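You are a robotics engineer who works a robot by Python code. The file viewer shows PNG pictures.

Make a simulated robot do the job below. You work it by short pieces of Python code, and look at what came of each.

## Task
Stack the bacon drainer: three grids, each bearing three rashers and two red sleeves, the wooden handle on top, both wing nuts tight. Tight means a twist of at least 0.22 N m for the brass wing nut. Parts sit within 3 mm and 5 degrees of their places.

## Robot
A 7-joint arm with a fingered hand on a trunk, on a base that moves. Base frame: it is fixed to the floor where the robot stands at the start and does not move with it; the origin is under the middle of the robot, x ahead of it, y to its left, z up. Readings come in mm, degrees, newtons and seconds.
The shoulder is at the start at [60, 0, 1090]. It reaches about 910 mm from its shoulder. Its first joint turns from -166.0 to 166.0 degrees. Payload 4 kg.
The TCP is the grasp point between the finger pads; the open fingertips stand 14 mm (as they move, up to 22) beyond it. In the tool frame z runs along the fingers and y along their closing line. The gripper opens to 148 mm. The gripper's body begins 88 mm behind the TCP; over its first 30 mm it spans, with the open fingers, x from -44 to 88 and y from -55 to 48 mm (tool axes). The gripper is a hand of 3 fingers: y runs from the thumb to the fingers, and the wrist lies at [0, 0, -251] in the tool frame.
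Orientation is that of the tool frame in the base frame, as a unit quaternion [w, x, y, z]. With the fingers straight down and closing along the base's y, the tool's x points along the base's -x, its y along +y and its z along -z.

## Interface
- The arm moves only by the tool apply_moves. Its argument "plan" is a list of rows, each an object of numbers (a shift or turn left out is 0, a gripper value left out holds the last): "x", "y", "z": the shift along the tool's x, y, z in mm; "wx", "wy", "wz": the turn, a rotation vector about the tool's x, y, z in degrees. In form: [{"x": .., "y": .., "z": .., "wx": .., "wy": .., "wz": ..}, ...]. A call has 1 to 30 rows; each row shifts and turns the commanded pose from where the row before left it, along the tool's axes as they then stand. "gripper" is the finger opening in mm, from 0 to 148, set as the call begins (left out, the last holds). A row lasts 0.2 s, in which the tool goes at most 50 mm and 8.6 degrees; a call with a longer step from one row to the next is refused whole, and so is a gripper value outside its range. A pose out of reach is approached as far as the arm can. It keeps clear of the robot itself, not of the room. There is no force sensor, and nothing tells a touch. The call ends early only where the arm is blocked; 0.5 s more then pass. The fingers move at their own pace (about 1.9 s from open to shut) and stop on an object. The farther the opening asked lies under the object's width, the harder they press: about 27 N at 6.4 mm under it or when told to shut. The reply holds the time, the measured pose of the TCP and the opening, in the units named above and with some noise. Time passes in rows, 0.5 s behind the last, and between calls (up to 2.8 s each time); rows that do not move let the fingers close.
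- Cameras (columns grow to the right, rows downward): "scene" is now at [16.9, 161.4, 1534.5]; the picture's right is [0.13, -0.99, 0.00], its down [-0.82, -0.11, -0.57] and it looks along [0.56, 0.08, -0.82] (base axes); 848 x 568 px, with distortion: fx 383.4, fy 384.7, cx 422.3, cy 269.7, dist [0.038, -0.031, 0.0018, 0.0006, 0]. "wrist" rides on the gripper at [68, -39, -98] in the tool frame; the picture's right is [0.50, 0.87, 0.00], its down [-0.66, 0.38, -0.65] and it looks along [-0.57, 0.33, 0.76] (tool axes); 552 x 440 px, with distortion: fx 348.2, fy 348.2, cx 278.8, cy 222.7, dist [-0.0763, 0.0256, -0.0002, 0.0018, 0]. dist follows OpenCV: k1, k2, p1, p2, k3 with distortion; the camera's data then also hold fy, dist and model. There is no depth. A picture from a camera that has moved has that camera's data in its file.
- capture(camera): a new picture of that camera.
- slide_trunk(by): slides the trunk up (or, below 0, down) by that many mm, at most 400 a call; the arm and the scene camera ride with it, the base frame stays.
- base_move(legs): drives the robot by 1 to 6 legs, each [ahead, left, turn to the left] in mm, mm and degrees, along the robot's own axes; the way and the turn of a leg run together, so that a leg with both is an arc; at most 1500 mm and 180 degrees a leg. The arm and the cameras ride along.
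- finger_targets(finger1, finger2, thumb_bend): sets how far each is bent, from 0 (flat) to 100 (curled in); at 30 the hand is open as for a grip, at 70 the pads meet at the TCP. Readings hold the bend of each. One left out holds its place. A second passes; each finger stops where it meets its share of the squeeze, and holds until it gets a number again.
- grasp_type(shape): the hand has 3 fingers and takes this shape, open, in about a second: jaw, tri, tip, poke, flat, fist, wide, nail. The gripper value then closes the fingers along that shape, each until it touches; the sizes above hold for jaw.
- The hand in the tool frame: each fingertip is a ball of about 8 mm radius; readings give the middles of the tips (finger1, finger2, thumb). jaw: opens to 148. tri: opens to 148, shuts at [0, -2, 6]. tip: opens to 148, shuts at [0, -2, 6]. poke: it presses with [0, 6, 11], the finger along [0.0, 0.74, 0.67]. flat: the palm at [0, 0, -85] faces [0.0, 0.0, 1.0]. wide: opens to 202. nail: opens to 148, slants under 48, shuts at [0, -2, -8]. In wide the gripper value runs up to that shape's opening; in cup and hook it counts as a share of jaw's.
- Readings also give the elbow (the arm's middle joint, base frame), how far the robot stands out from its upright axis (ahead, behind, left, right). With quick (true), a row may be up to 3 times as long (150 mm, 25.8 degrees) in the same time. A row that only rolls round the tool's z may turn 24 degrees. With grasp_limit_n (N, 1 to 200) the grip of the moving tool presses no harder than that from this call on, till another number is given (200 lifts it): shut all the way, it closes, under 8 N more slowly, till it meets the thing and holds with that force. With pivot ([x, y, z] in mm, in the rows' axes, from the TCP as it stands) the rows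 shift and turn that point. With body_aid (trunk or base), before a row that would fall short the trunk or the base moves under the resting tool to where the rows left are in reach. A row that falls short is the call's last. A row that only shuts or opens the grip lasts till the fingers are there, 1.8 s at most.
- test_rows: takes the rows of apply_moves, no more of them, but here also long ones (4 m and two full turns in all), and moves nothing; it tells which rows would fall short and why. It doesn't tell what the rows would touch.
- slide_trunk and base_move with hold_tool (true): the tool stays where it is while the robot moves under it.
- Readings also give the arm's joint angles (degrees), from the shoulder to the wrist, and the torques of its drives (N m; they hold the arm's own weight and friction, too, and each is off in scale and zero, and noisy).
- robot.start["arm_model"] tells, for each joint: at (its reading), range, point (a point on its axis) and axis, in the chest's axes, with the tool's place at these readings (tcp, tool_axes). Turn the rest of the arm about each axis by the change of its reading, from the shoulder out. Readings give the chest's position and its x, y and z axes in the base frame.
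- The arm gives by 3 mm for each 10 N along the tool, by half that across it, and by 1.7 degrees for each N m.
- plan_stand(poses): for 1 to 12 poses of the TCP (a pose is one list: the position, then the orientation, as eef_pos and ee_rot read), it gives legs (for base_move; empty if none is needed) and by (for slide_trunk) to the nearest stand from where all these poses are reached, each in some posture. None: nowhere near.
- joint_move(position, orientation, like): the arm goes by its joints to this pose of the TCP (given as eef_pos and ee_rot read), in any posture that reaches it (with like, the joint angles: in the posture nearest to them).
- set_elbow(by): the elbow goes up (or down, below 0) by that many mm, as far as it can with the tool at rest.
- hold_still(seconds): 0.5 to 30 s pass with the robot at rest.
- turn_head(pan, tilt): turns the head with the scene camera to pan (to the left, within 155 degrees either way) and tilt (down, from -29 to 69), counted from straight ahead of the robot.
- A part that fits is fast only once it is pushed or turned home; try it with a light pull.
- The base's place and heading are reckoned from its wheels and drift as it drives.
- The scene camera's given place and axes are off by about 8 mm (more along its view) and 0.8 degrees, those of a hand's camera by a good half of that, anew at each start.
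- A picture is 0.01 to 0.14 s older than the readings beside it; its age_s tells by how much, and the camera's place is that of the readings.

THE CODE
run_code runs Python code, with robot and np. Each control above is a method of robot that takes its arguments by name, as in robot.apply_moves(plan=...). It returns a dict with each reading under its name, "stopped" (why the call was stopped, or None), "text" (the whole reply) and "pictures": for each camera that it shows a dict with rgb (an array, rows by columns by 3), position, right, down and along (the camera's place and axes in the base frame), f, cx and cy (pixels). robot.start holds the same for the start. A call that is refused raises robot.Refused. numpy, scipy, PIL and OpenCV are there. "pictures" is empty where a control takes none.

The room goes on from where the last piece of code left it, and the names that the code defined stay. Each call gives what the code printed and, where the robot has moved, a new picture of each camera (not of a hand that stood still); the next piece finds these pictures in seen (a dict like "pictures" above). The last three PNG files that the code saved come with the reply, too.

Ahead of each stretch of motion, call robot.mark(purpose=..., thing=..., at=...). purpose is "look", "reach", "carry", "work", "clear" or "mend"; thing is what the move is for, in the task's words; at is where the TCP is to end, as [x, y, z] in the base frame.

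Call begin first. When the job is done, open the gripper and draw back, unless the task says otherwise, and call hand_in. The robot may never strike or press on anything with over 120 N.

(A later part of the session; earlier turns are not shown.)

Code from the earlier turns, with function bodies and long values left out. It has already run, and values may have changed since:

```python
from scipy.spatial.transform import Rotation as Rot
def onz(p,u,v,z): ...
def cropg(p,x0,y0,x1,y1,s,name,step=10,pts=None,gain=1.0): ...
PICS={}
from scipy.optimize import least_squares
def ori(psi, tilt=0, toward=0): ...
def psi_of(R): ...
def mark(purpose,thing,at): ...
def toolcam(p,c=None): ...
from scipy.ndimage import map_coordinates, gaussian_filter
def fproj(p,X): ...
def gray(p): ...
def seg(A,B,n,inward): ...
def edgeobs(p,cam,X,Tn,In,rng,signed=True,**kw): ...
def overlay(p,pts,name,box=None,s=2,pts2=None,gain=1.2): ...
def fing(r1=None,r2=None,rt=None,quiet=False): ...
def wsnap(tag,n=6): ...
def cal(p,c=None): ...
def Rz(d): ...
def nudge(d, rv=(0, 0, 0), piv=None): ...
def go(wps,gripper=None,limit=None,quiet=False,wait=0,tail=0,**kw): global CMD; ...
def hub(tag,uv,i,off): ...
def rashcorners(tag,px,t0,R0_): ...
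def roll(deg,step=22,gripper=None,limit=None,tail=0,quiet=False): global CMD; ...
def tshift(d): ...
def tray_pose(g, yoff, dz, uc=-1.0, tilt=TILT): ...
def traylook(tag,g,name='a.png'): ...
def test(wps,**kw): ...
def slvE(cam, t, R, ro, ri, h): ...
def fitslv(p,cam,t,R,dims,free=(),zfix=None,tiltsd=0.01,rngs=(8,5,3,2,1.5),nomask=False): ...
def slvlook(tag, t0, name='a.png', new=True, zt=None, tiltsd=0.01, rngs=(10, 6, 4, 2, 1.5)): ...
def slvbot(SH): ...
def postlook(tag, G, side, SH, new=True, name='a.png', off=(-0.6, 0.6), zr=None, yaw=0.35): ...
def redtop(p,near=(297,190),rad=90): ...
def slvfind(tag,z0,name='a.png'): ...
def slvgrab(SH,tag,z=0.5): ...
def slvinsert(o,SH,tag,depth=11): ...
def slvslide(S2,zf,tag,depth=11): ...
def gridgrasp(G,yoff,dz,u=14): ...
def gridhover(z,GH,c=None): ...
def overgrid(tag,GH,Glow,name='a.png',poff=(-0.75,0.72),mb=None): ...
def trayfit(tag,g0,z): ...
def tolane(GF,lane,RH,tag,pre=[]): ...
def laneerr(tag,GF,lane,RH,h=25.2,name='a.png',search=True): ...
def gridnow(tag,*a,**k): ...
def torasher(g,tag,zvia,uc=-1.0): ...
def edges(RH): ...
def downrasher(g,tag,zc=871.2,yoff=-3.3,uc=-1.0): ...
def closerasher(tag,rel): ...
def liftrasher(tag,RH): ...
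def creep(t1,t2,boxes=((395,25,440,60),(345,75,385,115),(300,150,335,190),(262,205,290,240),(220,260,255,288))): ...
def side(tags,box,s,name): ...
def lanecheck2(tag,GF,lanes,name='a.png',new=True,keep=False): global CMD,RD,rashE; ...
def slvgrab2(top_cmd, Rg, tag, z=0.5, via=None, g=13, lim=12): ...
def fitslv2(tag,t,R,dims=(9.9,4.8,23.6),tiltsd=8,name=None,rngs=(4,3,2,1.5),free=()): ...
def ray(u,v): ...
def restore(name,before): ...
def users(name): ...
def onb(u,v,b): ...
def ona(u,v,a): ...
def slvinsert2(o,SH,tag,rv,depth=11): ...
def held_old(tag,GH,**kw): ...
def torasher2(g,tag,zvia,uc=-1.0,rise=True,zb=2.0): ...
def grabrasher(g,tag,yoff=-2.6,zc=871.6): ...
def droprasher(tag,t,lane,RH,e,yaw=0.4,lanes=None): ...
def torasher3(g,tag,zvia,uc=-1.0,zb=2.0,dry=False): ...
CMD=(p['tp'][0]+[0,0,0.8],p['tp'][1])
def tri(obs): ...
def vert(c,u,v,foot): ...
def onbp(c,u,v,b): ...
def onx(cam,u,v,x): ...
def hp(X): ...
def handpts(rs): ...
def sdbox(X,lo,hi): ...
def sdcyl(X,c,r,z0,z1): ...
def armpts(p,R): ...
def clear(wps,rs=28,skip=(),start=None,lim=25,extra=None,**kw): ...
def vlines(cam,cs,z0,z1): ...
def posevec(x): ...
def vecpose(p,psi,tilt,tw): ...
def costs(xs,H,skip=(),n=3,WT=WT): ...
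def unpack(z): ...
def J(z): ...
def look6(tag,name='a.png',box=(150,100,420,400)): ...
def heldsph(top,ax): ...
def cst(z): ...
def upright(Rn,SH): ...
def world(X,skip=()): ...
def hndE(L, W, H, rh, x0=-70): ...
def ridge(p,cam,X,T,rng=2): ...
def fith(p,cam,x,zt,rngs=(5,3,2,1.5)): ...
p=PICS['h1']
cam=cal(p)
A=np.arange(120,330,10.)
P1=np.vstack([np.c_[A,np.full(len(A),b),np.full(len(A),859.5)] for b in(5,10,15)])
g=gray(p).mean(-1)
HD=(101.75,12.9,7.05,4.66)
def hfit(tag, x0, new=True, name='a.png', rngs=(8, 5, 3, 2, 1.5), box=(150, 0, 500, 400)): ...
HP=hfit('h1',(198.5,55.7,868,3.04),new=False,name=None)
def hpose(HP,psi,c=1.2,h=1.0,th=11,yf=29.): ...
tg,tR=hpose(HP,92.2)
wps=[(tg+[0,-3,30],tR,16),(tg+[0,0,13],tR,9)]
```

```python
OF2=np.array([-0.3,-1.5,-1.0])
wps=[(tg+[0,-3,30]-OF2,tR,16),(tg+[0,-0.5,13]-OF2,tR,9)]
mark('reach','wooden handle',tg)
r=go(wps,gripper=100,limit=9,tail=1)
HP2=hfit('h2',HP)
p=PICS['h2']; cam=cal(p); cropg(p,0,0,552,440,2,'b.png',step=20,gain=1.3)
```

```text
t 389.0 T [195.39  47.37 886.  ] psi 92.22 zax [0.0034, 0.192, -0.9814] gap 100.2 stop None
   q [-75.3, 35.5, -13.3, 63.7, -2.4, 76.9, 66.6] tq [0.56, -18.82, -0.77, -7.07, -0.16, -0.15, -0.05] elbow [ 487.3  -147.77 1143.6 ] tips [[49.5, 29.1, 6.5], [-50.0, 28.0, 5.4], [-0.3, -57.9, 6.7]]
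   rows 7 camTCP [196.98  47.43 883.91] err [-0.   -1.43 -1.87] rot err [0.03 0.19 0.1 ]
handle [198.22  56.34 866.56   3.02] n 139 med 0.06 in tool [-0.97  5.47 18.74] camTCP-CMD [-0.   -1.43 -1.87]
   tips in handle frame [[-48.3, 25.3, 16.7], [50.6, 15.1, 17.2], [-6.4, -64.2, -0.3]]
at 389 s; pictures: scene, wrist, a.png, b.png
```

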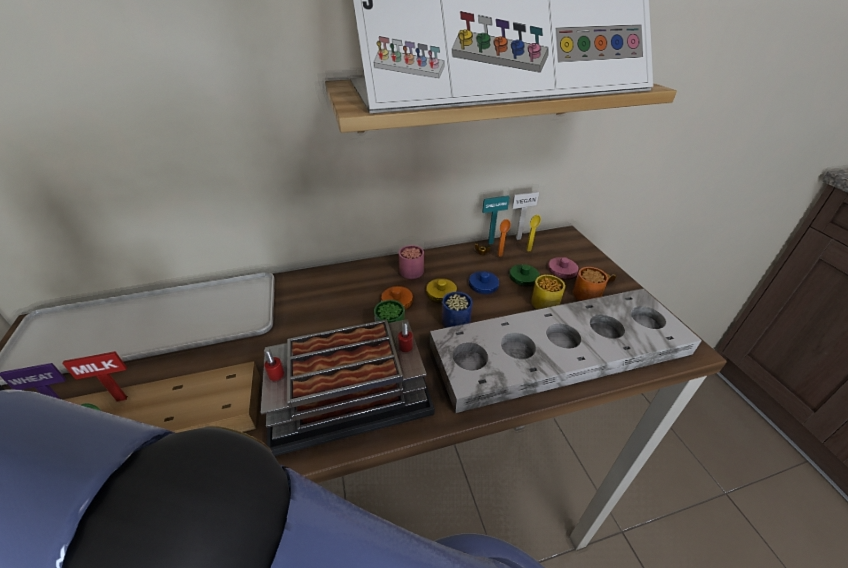

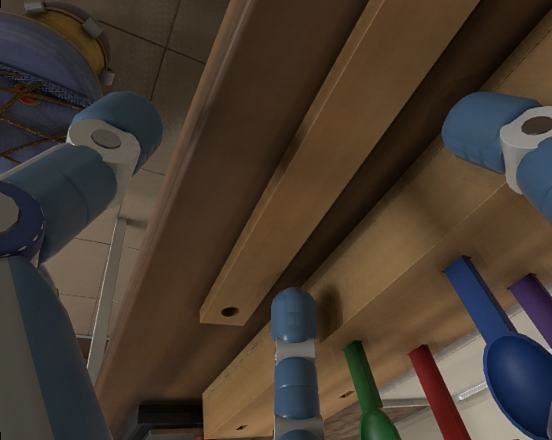

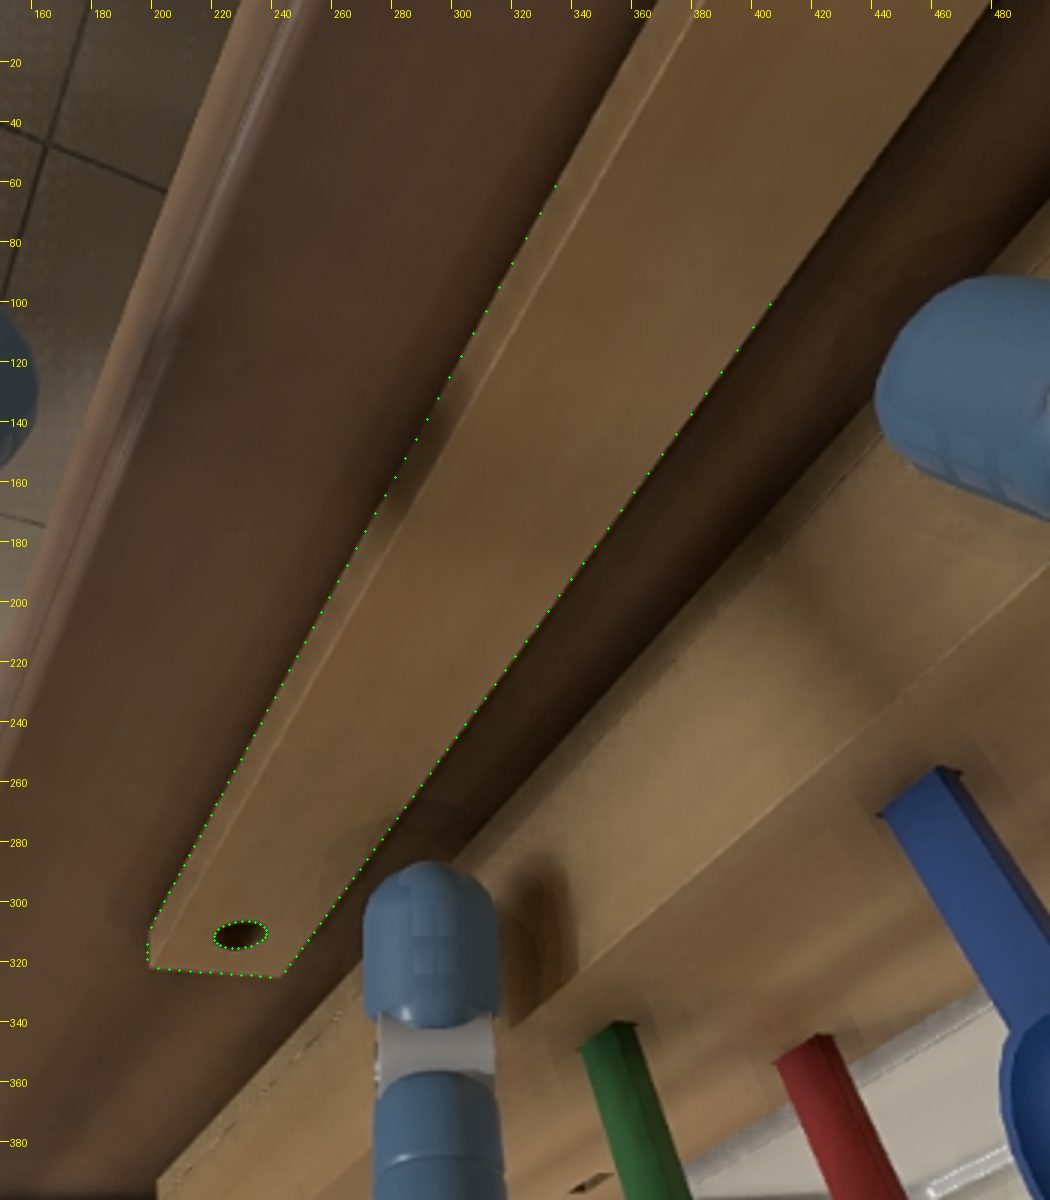

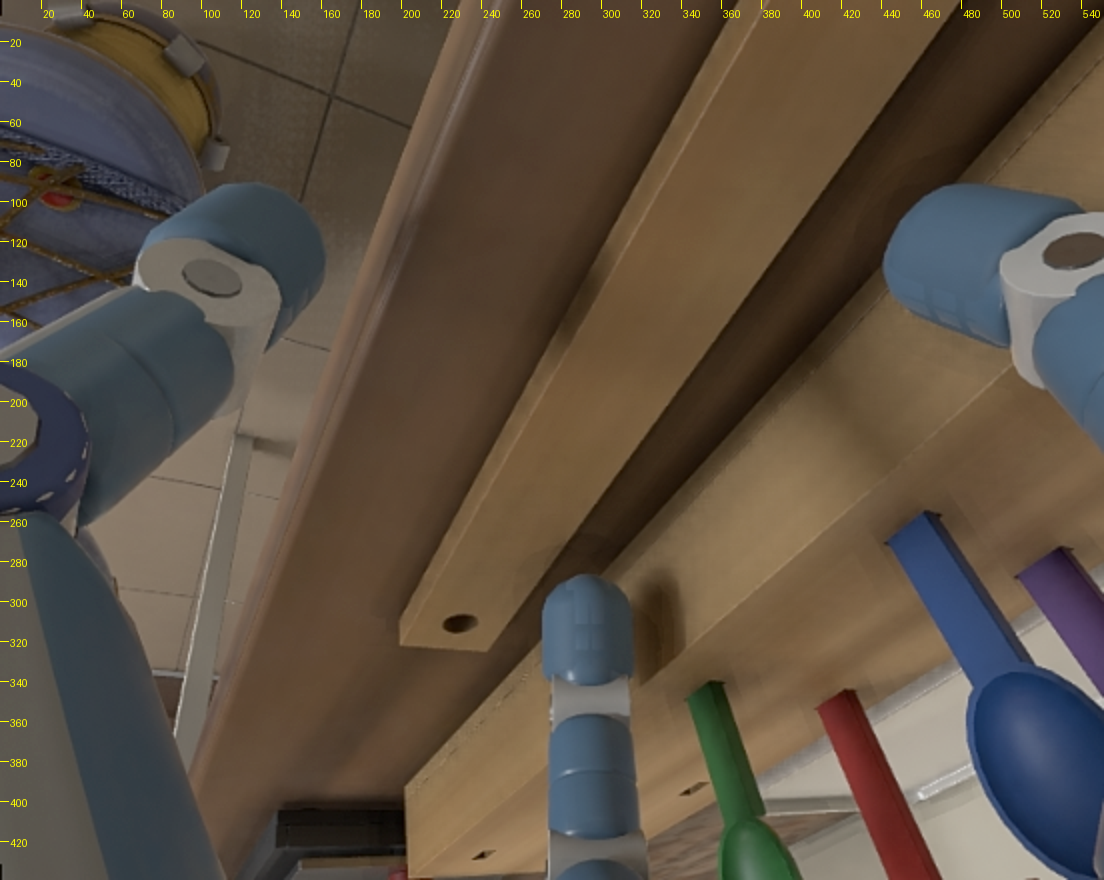

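```python
p=PICS['h2']; cam=cal(p); zt=HP2[2]-8
def inH(X): return ((X-HP2[:3])@Rz(HP2[3])).round(1)
print('block bottom',[inH(onz(cam,u,v,zt)) for u,v in[(434,136.5),(300,285.5),(203,392.5)]])
print('block top',[inH(onz(cam,u,v,zt+37)) for u,v in[(500,186),(322,341),(400,276)]])
print('block top',[inH(onz(cam,u,v,zt+36)) for u,v in[(500,186),(322,341),(400,276)]])
print('table edge',[ (onz(cam,u,v,zt-2)-HP2[:3]).round(1) for u,v in[(241,8),(190,135)]])
hub('h2',(536,124),0,9.3); hub('h2',(106,138),2,9.3)
tg,tR=hpose(HP2,87.6,c=0.8,h=1.0); d=tg-p['tp'][0]; print(d)
tips=np.array([[49.7,28.8,6],[-49.7,28.8,6],[0,-58,6]])@tR.T+tg; print([inH(t) for t in tips])
```

```text
block bottom [array([-34.2,  40.4,  -8. ]), array([68.4, 34.8, -8. ]), array([230.9,  27.1,  -8. ])]
block top [array([-39.9,  38.9,  29. ]), array([60.4, 33.6, 29. ]), array([ 7.2, 37.3, 29. ])]
block top [array([-39.5,  40.4,  28. ]), array([62.3, 35. , 28. ]), array([ 8.3, 38.8, 28. ])]
table edge [array([-43.3, -46.4, -10. ]), array([ -0.4, -46.1, -10. ])]
h2 0 joint r 64.6 z -16.3 len 23.9 alpha 18
h2 2 joint r 58.5 z -18.1 len 24.8 alpha 1
[  1.36   0.49 -12.99]
[array([-49.7,  21.5,   4. ]), array([49.7, 20.5,  4. ]), array([ -0.9, -64.2, -12.6])]
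at 389 s; pictures: none, as the robot has not moved
```

```python
tg,tR=hpose(HP2,87.4,c=1.5,h=1.0); d=tg-p['tp'][0]; tgt=CMD[0]+d+[0,0,0.5]
r=go([(tgt+[0,0,5],tR,5),(tgt,tR,3.5)],blend=8,tail=1)
HP3=hfit('h3',HP2)
```

```text
t 390.3 T [199.47  48.91 873.7 ] psi 87.29 zax [-0.0089, 0.1937, -0.981] gap 100.2 stop None
   q [-74.6, 34.4, -12.2, 67.6, -2.9, 73.2, 62.1] tq [0.28, -18.89, -0.77, -7.27, -0.19, -0.12, -0.01] elbow [ 489.7  -145.54 1146.2 ] tips [[49.5, 29.1, 6.5], [-50.0, 28.0, 5.4], [-0.3, -57.9, 6.7]]
   rows 5 camTCP [198.48  48.21 870.62] err [ 0.07 -1.85 -2.66] rot err [0.11 0.01 0.1 ]
handle [196.98  55.61 866.13   3.07] n 133 med 0.05 in tool [1.15 6.46 5.85] camTCP-CMD [ 0.07 -1.85 -2.66]
   tips in handle frame [[-48.2, 22.6, 3.7], [51.3, 20.7, 4.6], [1.0, -63.0, -13.2]]
at 390 s; pictures: scene, wrist, a.png
```

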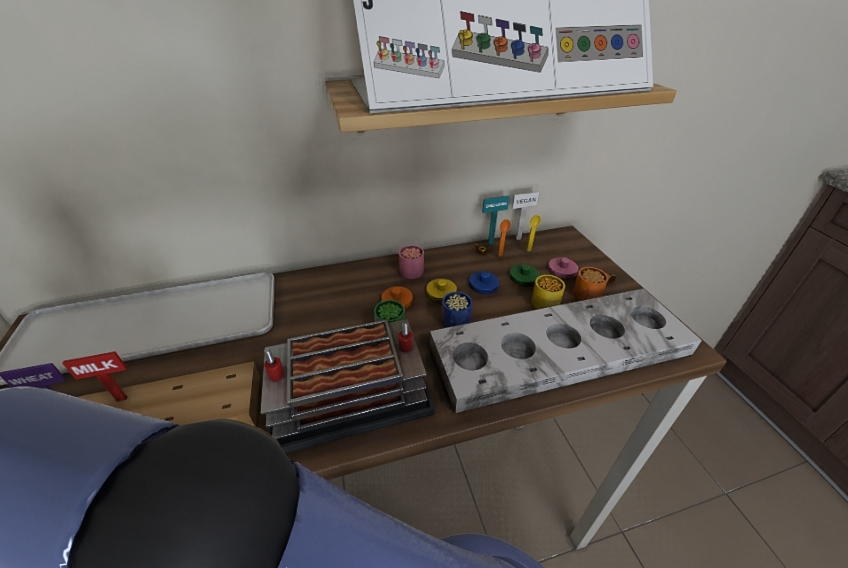

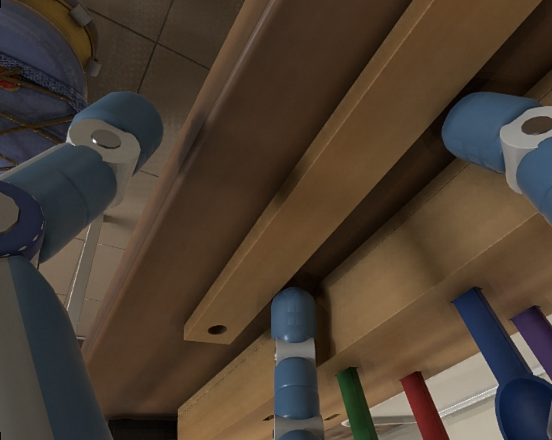

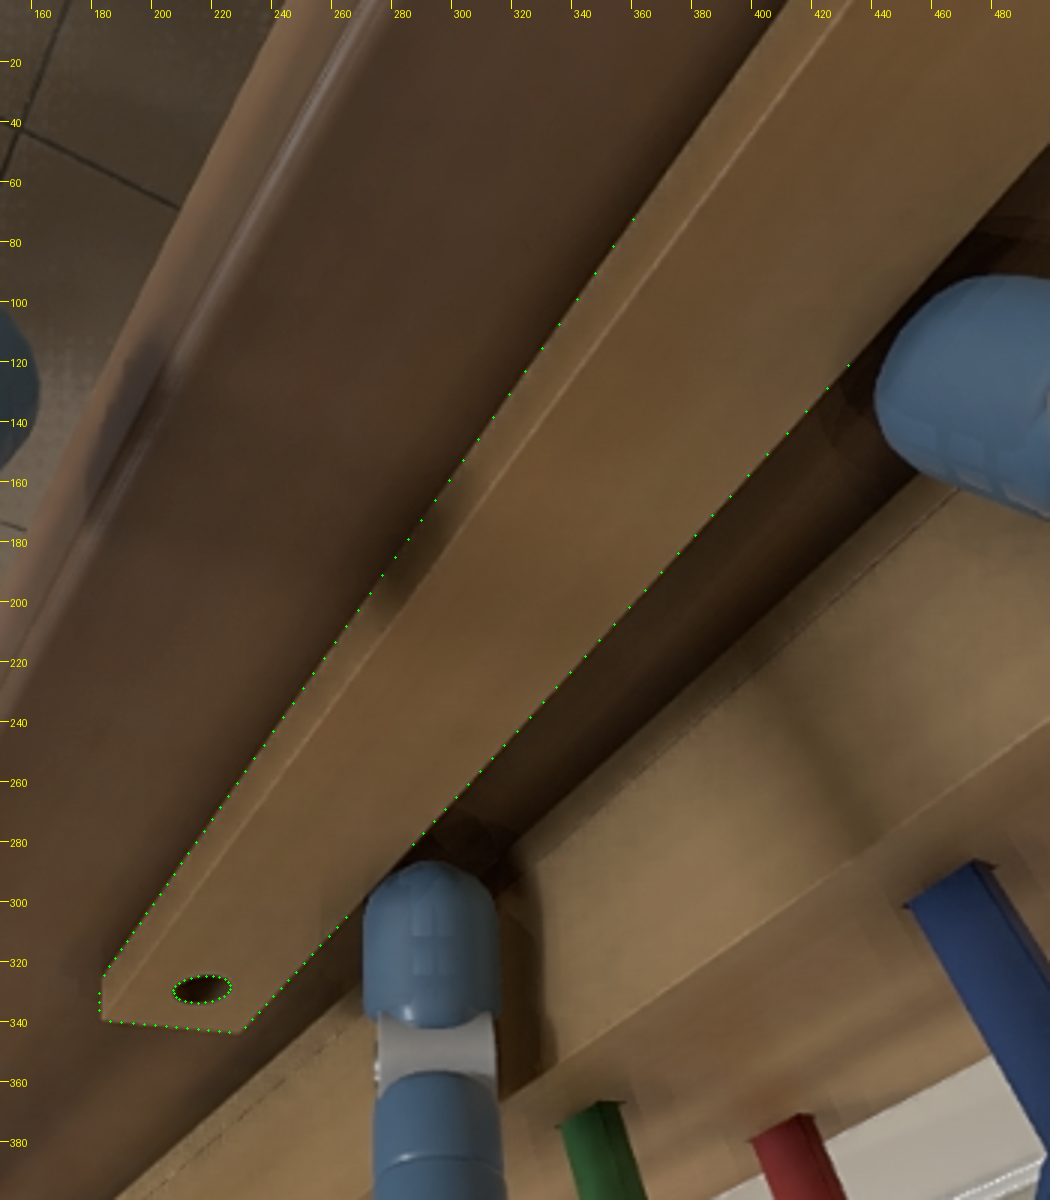

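```python
mark('reach','wooden handle',CMD[0]+[-1,-38,-0.6])
pe,Re=nudge((-1,-38,-0.6),(0,0,-3.0),piv=np.array([0,8.,6]))
r=go([(pe,Re,8)],blend=25,tail=1)
HP4=hfit('h4',HP3+[-0.5,-36.5,0,-3])
p=PICS['h4']; cropg(p,0,0,552,440,2,'b.png',step=20,gain=1.3)
```

```text
t 392.0 T [197.96  10.98 871.5 ] psi 90.42 zax [-0.004, 0.1911, -0.9816] gap 100.3 stop None
   q [-79.0, 32.3, -12.5, 71.3, -3.7, 72.7, 69.3] tq [0.41, -18.07, -1.02, -7.3, -0.22, -0.07, 0.0] elbow [ 495.2  -164.26 1156.2 ] tips [[49.5, 29.1, 6.5], [-49.5, 28.9, 6.3], [-0.3, -57.9, 6.7]]
   rows 8 camTCP [199.61  11.69 871.3 ] err [ 2.67 -0.36 -1.38] rot err [0.1  0.18 0.11]
handle [199.04  21.33 867.67  -0.78] n 133 med 0.05 in tool [0.61 8.75 5.41] camTCP-CMD [ 2.67 -0.36 -1.38]
   tips in handle frame [[-49.1, 19.8, 3.0], [49.9, 20.4, 2.8], [1.4, -65.1, -14.1]]
at 392 s; pictures: scene, wrist, a.png, b.png
```

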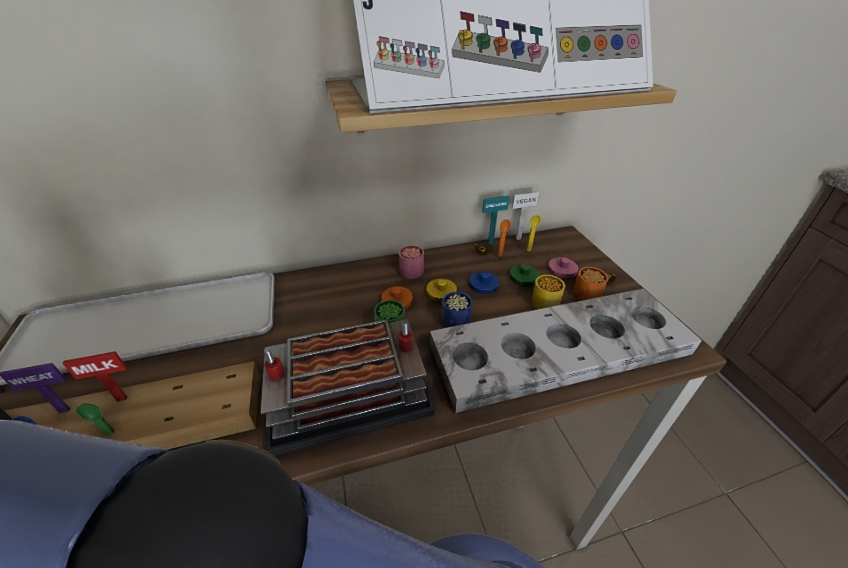

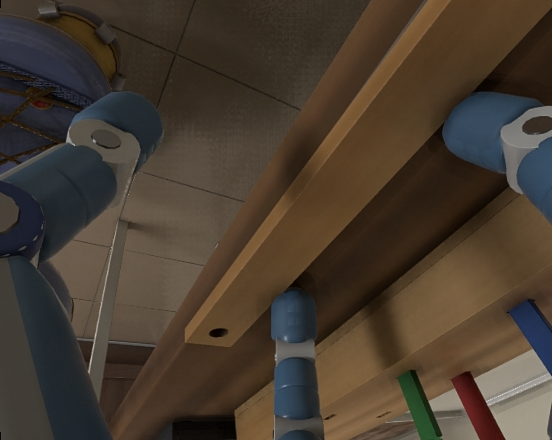

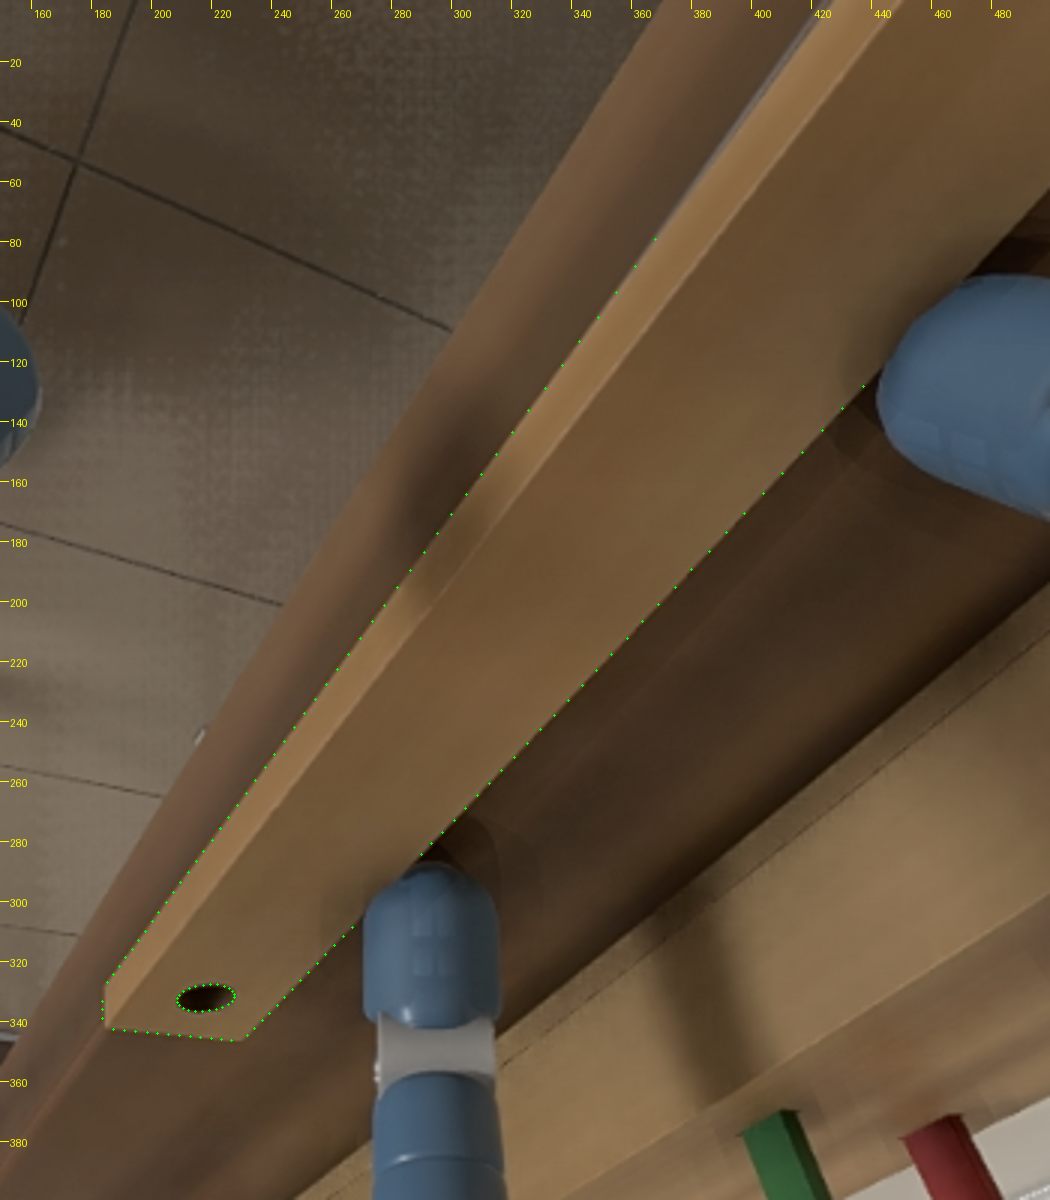

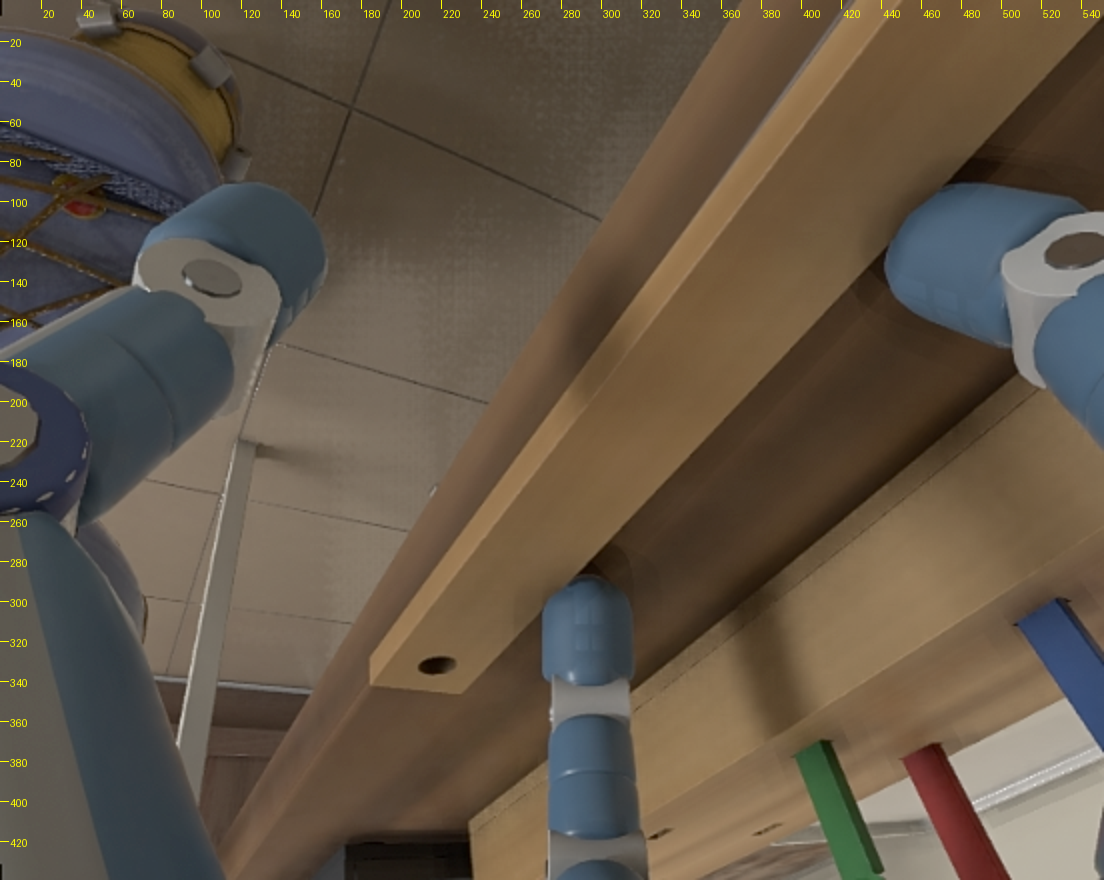

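```python
p=PICS['h4']; cam=cal(p); X=onz(cam,330,354,HP4[2]-8); X2=onz(cam,234,409.5,HP4[2]-8); print('block bottom',X,X2,' -> table edge about',X[1]-84.6-(X[0]-264.7)*0.004)
r=go([(*nudge((0,-3.5,0),(0,0,0.5)),3)],blend=8,tail=1,quiet=True)
HP5=hfit('h5',HP4+[0,-3.5,0,0.5],name=None)
p=PICS['h5']; cam=cal(p); cropg(p,0,0,552,440,2,'b.png',step=20,gain=1.3)
```

```text
block bottom [315.4  114.89 859.67] [428.57  94.65 859.67]  -> table edge about 30.09113257977039
handle [197.    17.32 868.55  -0.5 ] n 133 med 0.05 in tool [0.6  8.75 5.44] camTCP-CMD [ 0.7  -0.86 -0.5 ]
   tips in handle frame [[-49.1, 19.6, 3.1], [49.9, 20.5, 2.9], [1.6, -65.1, -14.2]]
at 393 s; pictures: scene, wrist, b.png
```

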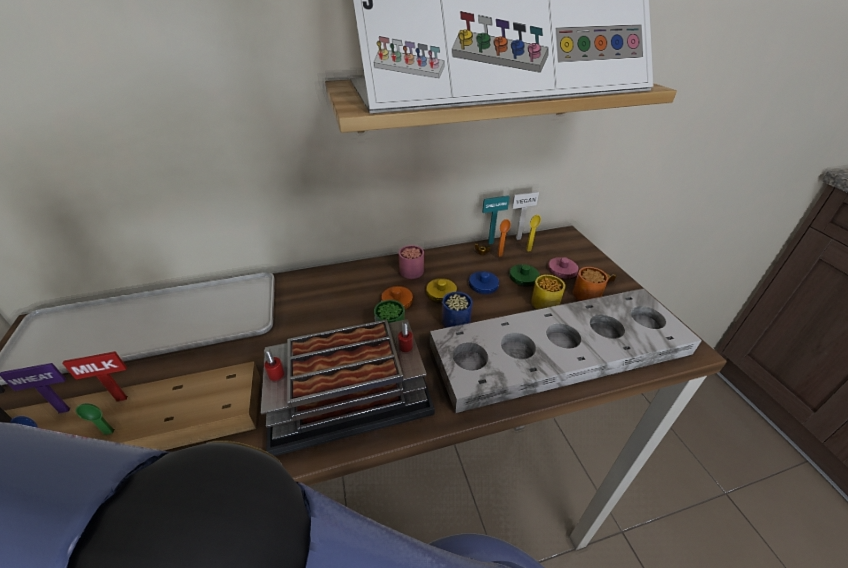

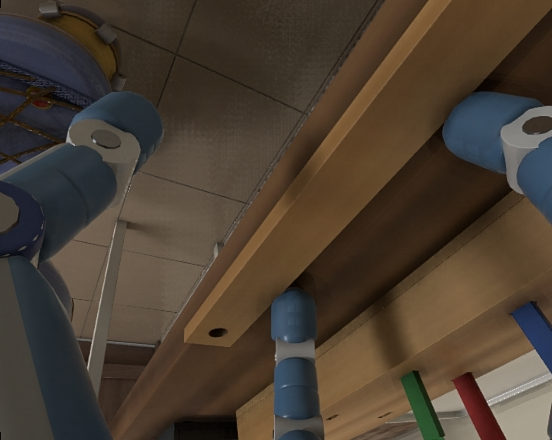

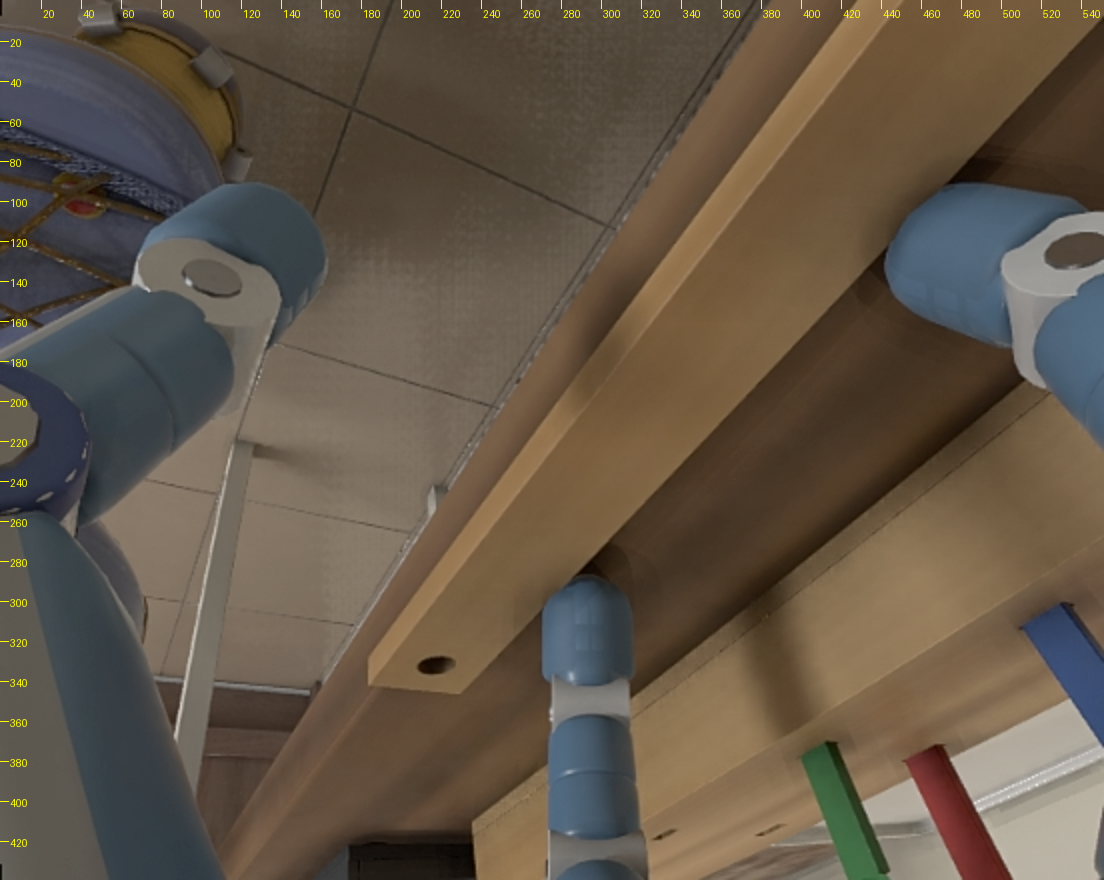

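```python
def hheld(tag,H0,new=True,name='a.png',rngs=(6,4,2.5,1.5,1.5),prior=(3,3,3,6,2,2),box=(150,0,552,400),quiet=False):
    # pose of the handle in the tool frame (origin: centre of its top face)
    p=wsnap(tag) if new else PICS[tag]; cam=toolcam(p); gray(p); E=hndE(*HD,x0=-75); t,R=H0; L,W,H,_=HD
    Rg=seg((-75,-W+.3,-.3),(L-3,-W+.3,-.3),60,(0,1,0))
    for rng in rngs:
        q,n,ok=edgeobs(p,cam,E[:,:3]@R.T+t,E[:,3:6]@R.T,E[:,6:]@R.T,rng,False,minc=2)
        q2,n2,ok2=ridge(p,cam,Rg[:,:3]@R.T+t,Rg[:,3:6]@R.T,max(2,rng)); ui=np.clip(q2.round().astype(int),0,[551,439]); ok2&=~p['fm'][ui[:,1],ui[:,0]]
        if rng>3: ok2[:]=False
        def res(x):
            Rn=R@Rot.from_rotvec(np.radians(x[3:])).as_matrix(); tn=t+x[:3]; s=max(.4,rng/5)
            return np.r_[(((fproj(cam,E[:,:3]@Rn.T+tn)-q)*n).sum(1))[ok]/s,(((fproj(cam,Rg[:,:3]@Rn.T+tn)-q2)*n2).sum(1))[ok2]/s/1.5,np.r_[tn-H0[0],np.degrees(Rot.from_matrix(H0[1].T@Rn).as_rotvec())]/prior]
        so=least_squares(res,np.zeros(6),loss='cauchy'); t=t+so.x[:3]; R=R@Rot.from_rotvec(np.radians(so.x[3:])).as_matrix()
    sd=np.sqrt(np.diag(np.linalg.inv(so.jac.T@so.jac))); tp,Rt=p['tp']
    if not quiet:
        print('handle in tool',t,'| table',tp+Rt@t,'roll,pitch,yaw',np.degrees(Rot.from_matrix(Rt@R).as_rotvec()),'n',ok.sum(),ok2.sum(),'med %.2f'%(np.median(np.abs(so.fun))*.4),'sd',sd)
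        print('   tips in handle frame',((np.array(p['rd']['fingertips'])-t)@R).round(1).tolist())
    if name: overlay(p,fproj(cam,E[:,:3]@R.T+t)[ok],name,box,3,pts2=fproj(cam,Rg[:,:3]@R.T+t)[ok2])
    return t,R
tp,Rt=PICS['h5']['tp']; HH0=(Rt.T@(HP5[:3]-tp),Rt.T@Rz(HP5[3]))
HH0=hheld('h5',HH0,new=False,name=None)
r=fing(None,None,4)
HH=hheld('h6',(HH0[0]+[0,2,0],HH0[1]),rngs=(10,6,4,2.5,1.5,1.5))
```

```text
handle in tool [0.18 8.81 5.62] | table [197.42  17.42 868.38] roll,pitch,yaw [ 0.31  0.04 -0.5 ] n 128 58 med 0.08 sd [0.47 0.1  0.23 0.26 0.11 0.09]
   tips in handle frame [[-49.5, 19.5, 3.1], [49.5, 20.4, 3.0], [1.2, -65.3, -13.7]]
t 394.0 T [197.11   7.27 873.2 ] psi 89.84 zax [-0.0033, 0.1923, -0.9813] gap 68.4 stop None
   q [-79.4, 32.0, -12.4, 71.8, -3.9, 72.5, 69.2] tq [0.36, -17.81, -0.67, -7.3, -0.13, -0.09, -0.03] elbow [ 495.65 -166.67 1156.8 ] tips [[49.5, 29.1, 6.5], [-49.5, 28.9, 6.3], [0.5, -37.5, 9.0]]
   bend [43.0, 43.0, 59.0] camTCP [197.75   7.83 871.99] err [ 0.81 -0.72 -0.69] rot err [0.16 0.16 0.03]
handle in tool [0.39 8.67 5.43] | table [197.33  17.38 868.34] roll,pitch,yaw [ 0.22  0.05 -0.49] n 127 57 med 0.07 sd [0.47 0.11 0.23 0.26 0.11 0.09]
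   tips in handle frame [[-49.3, 19.7, 2.9], [49.7, 20.6, 2.9], [0.4, -44.7, -12.3]]
at 394 s; pictures: scene, wrist, a.png
```

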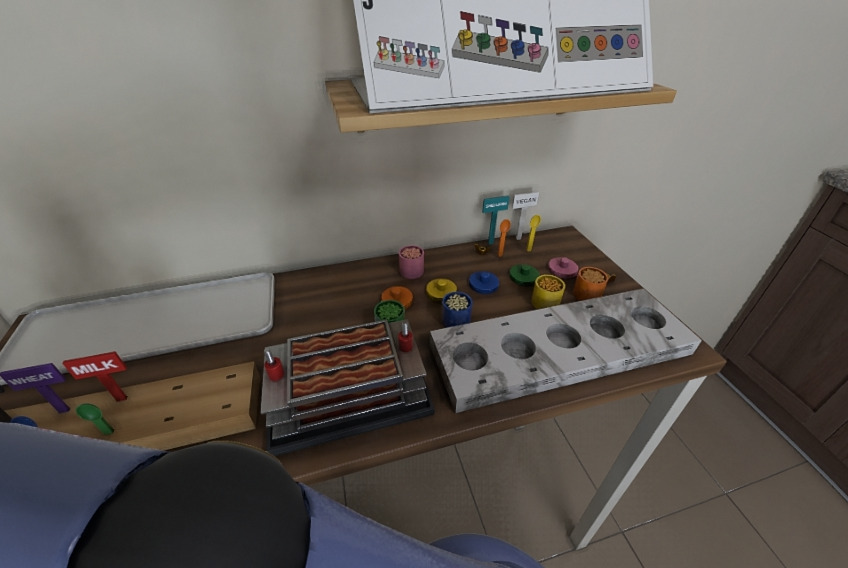

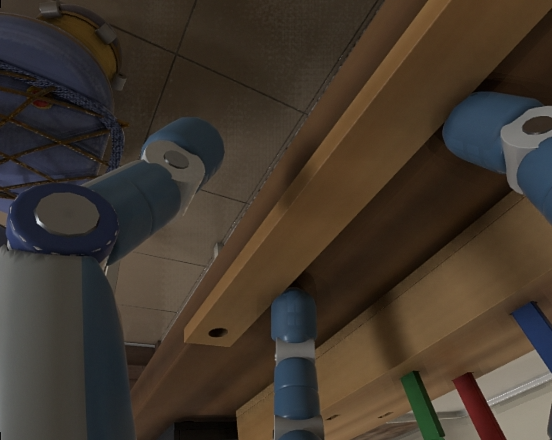

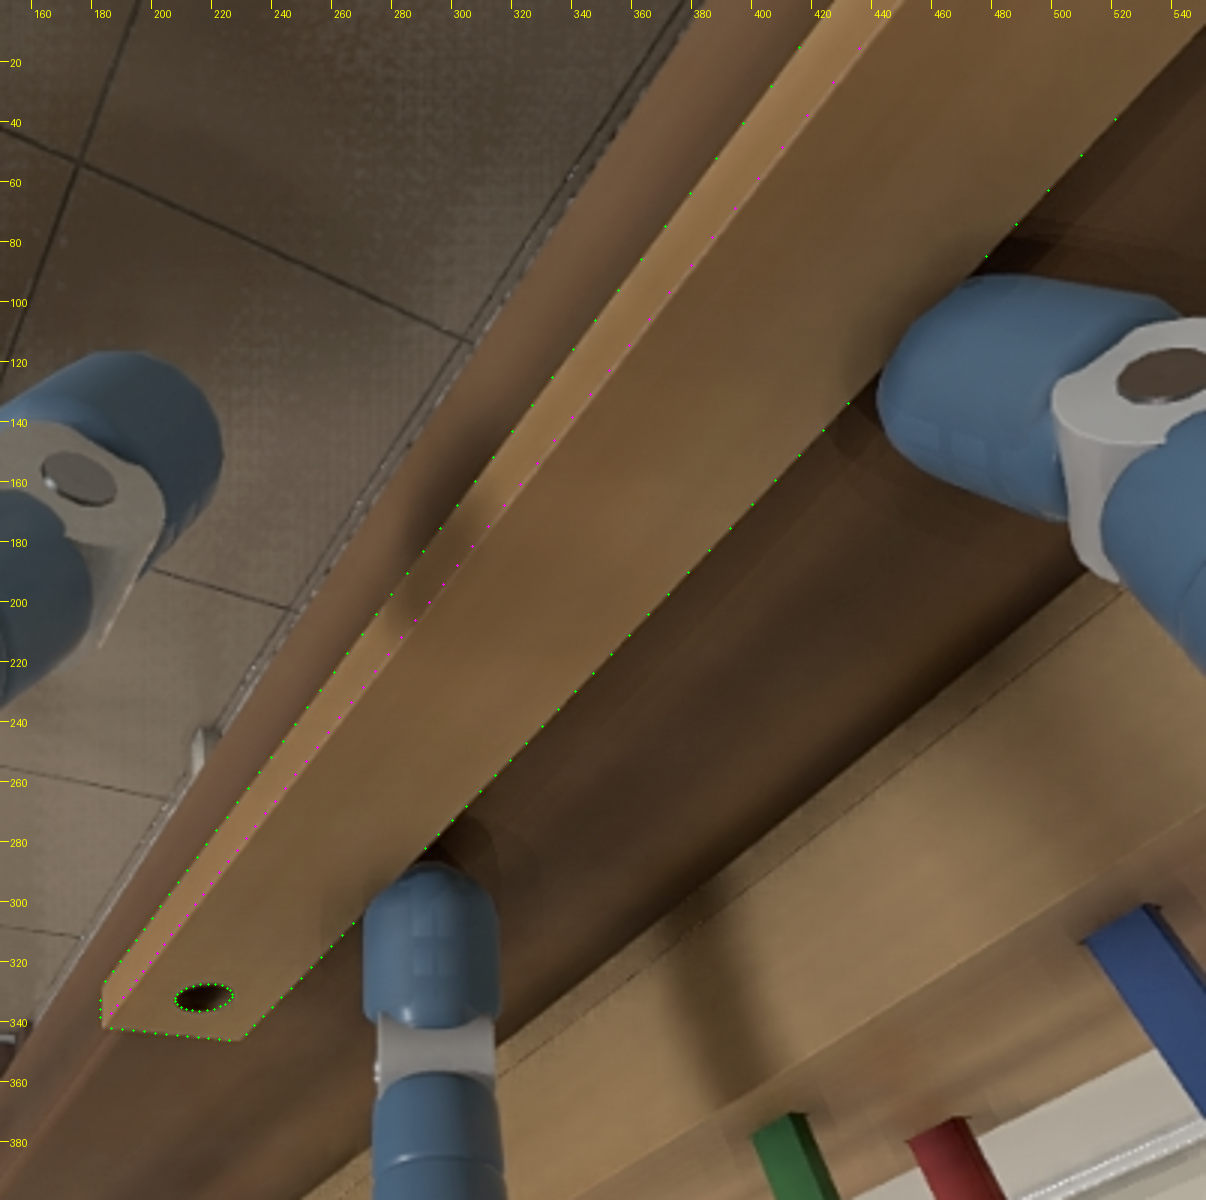

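```python
c=robot.capture(camera='wrist'); print({k:c[k] for k in c if k in('t','fingertips','bend')})
r=fing(None,None,15)
HH=hheld('h7',HH0,rngs=(10,6,4,2.5,1.5,1.5))
```

```text
{}
t 394.9 T [197.11   7.27 873.2 ] psi 89.84 zax [-0.0033, 0.1923, -0.9813] gap 52.1 stop None
   q [-79.4, 32.0, -12.4, 71.8, -3.9, 72.5, 69.2] tq [0.43, -17.79, -0.72, -7.33, -0.17, -0.1, -0.03] elbow [ 495.65 -166.67 1156.8 ] tips [[49.5, 29.1, 6.5], [-49.5, 28.9, 6.3], [-0.6, -15.1, 6.2]]
   bend [43.0, 43.0, 67.0] camTCP [197.75   7.83 871.99] err [ 0.81 -0.72 -0.69] rot err [0.16 0.16 0.03]
handle in tool [0.31 8.72 5.51] | table [197.41  17.45 868.28] roll,pitch,yaw [ 0.29  0.04 -0.49] n 124 52 med 0.07 sd [0.48 0.11 0.24 0.27 0.11 0.09]
   tips in handle frame [[-49.4, 19.7, 3.0], [49.6, 20.5, 2.9], [1.1, -23.2, -5.2]]
at 395 s; pictures: scene, wrist, a.png
```

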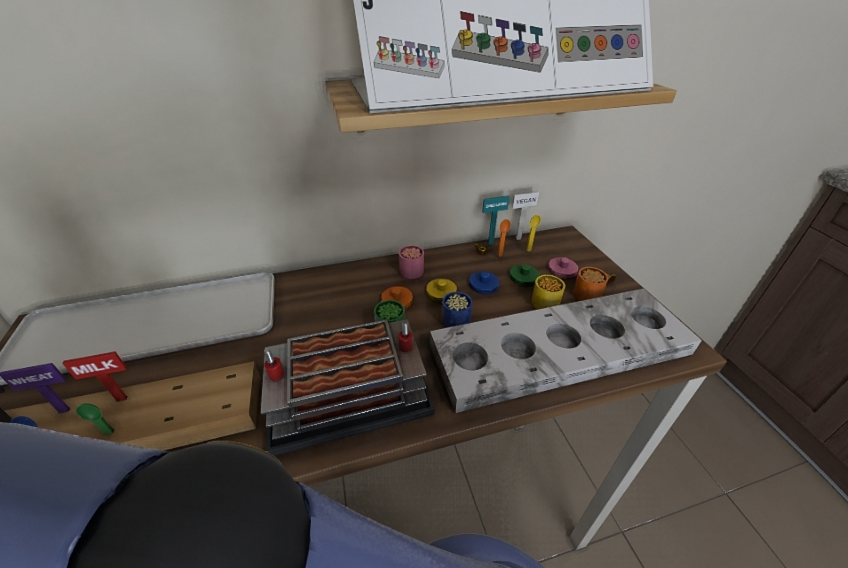

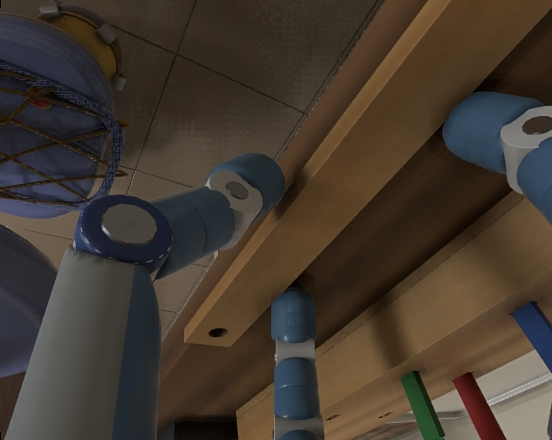

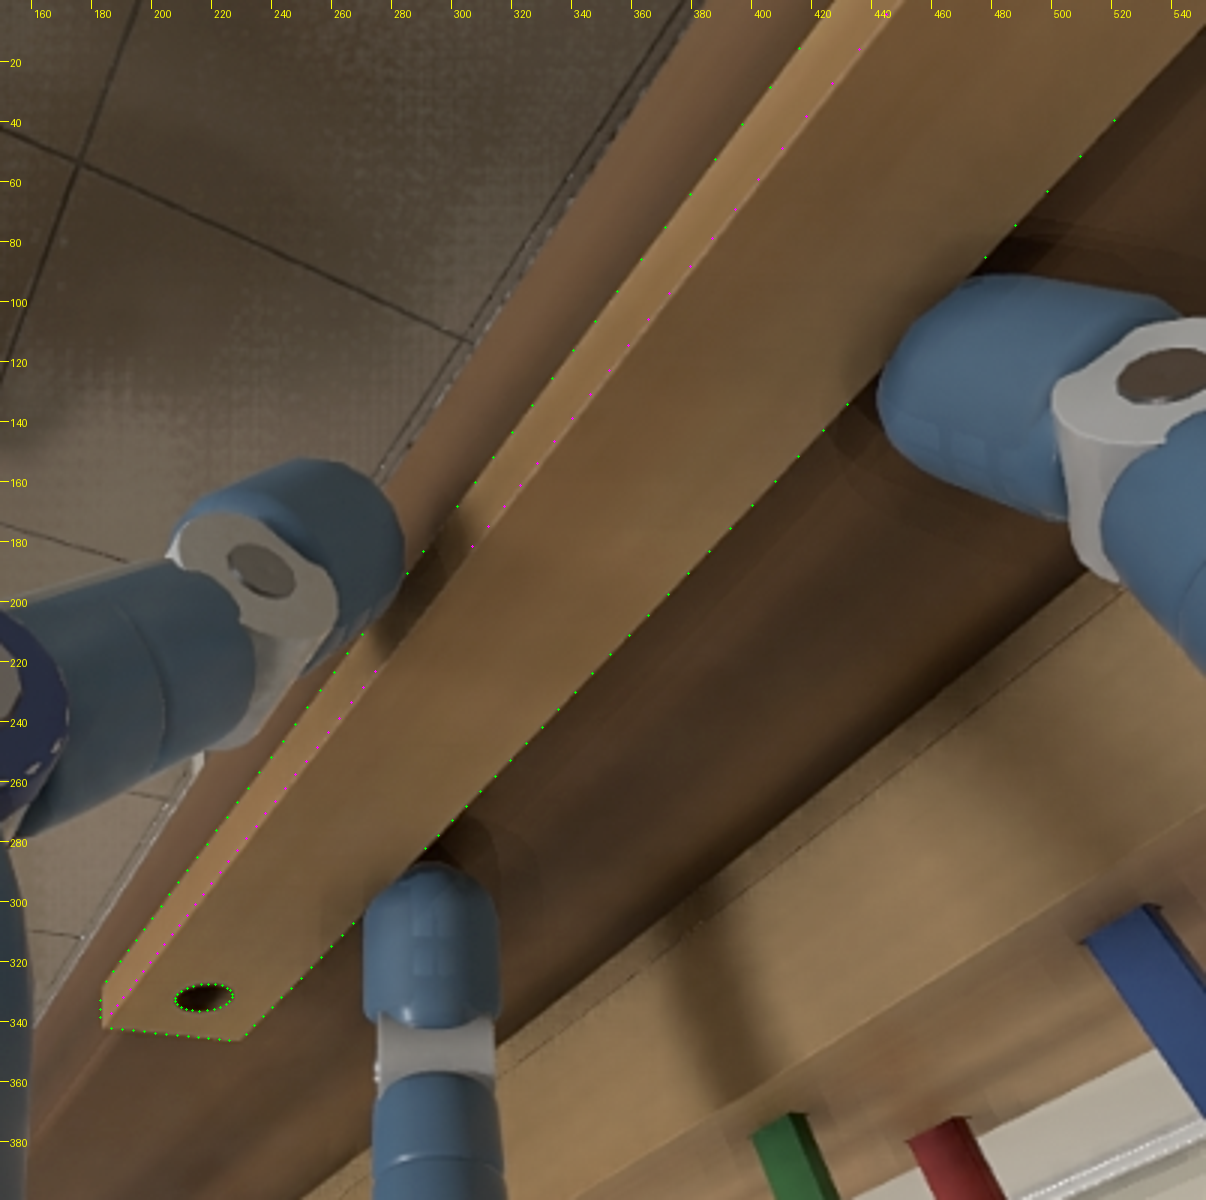

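```python
r=fing(None,None,6)
HH=hheld('h8',(HH[0]+[0,2,0],HH[1]),rngs=(10,6,4,2.5,1.5,1.5))
```

```text
t 396.2 T [197.1    6.86 873.7 ] psi 89.84 zax [-0.0061, 0.1926, -0.9812] gap 47.5 stop None
   q [-79.4, 31.9, -12.4, 71.8, -3.9, 72.5, 69.2] tq [0.46, -17.23, -1.06, -6.75, -0.34, -0.06, 0.01] elbow [ 495.65 -166.67 1156.8 ] tips [[51.1, 32.0, 5.9], [-50.3, 32.1, 5.5], [0.5, -4.8, 5.4]]
   bend [42.0, 42.0, 71.0] camTCP [197.64   7.51 872.58] err [ 0.7  -1.04 -0.1 ] rot err [0.2  0.2  0.06]
handle in tool [ 1.54 14.68  4.98] | table [196.05  22.87 870.55] roll,pitch,yaw [-7.41 -0.01 -0.59] n 121 54 med 0.11 sd [0.58 0.16 0.3  0.24 0.11 0.13]
   tips in handle frame [[-49.8, 16.0, 4.8], [51.6, 17.4, 4.9], [1.3, -18.3, -6.6]]
at 396 s; pictures: scene, wrist, a.png
```

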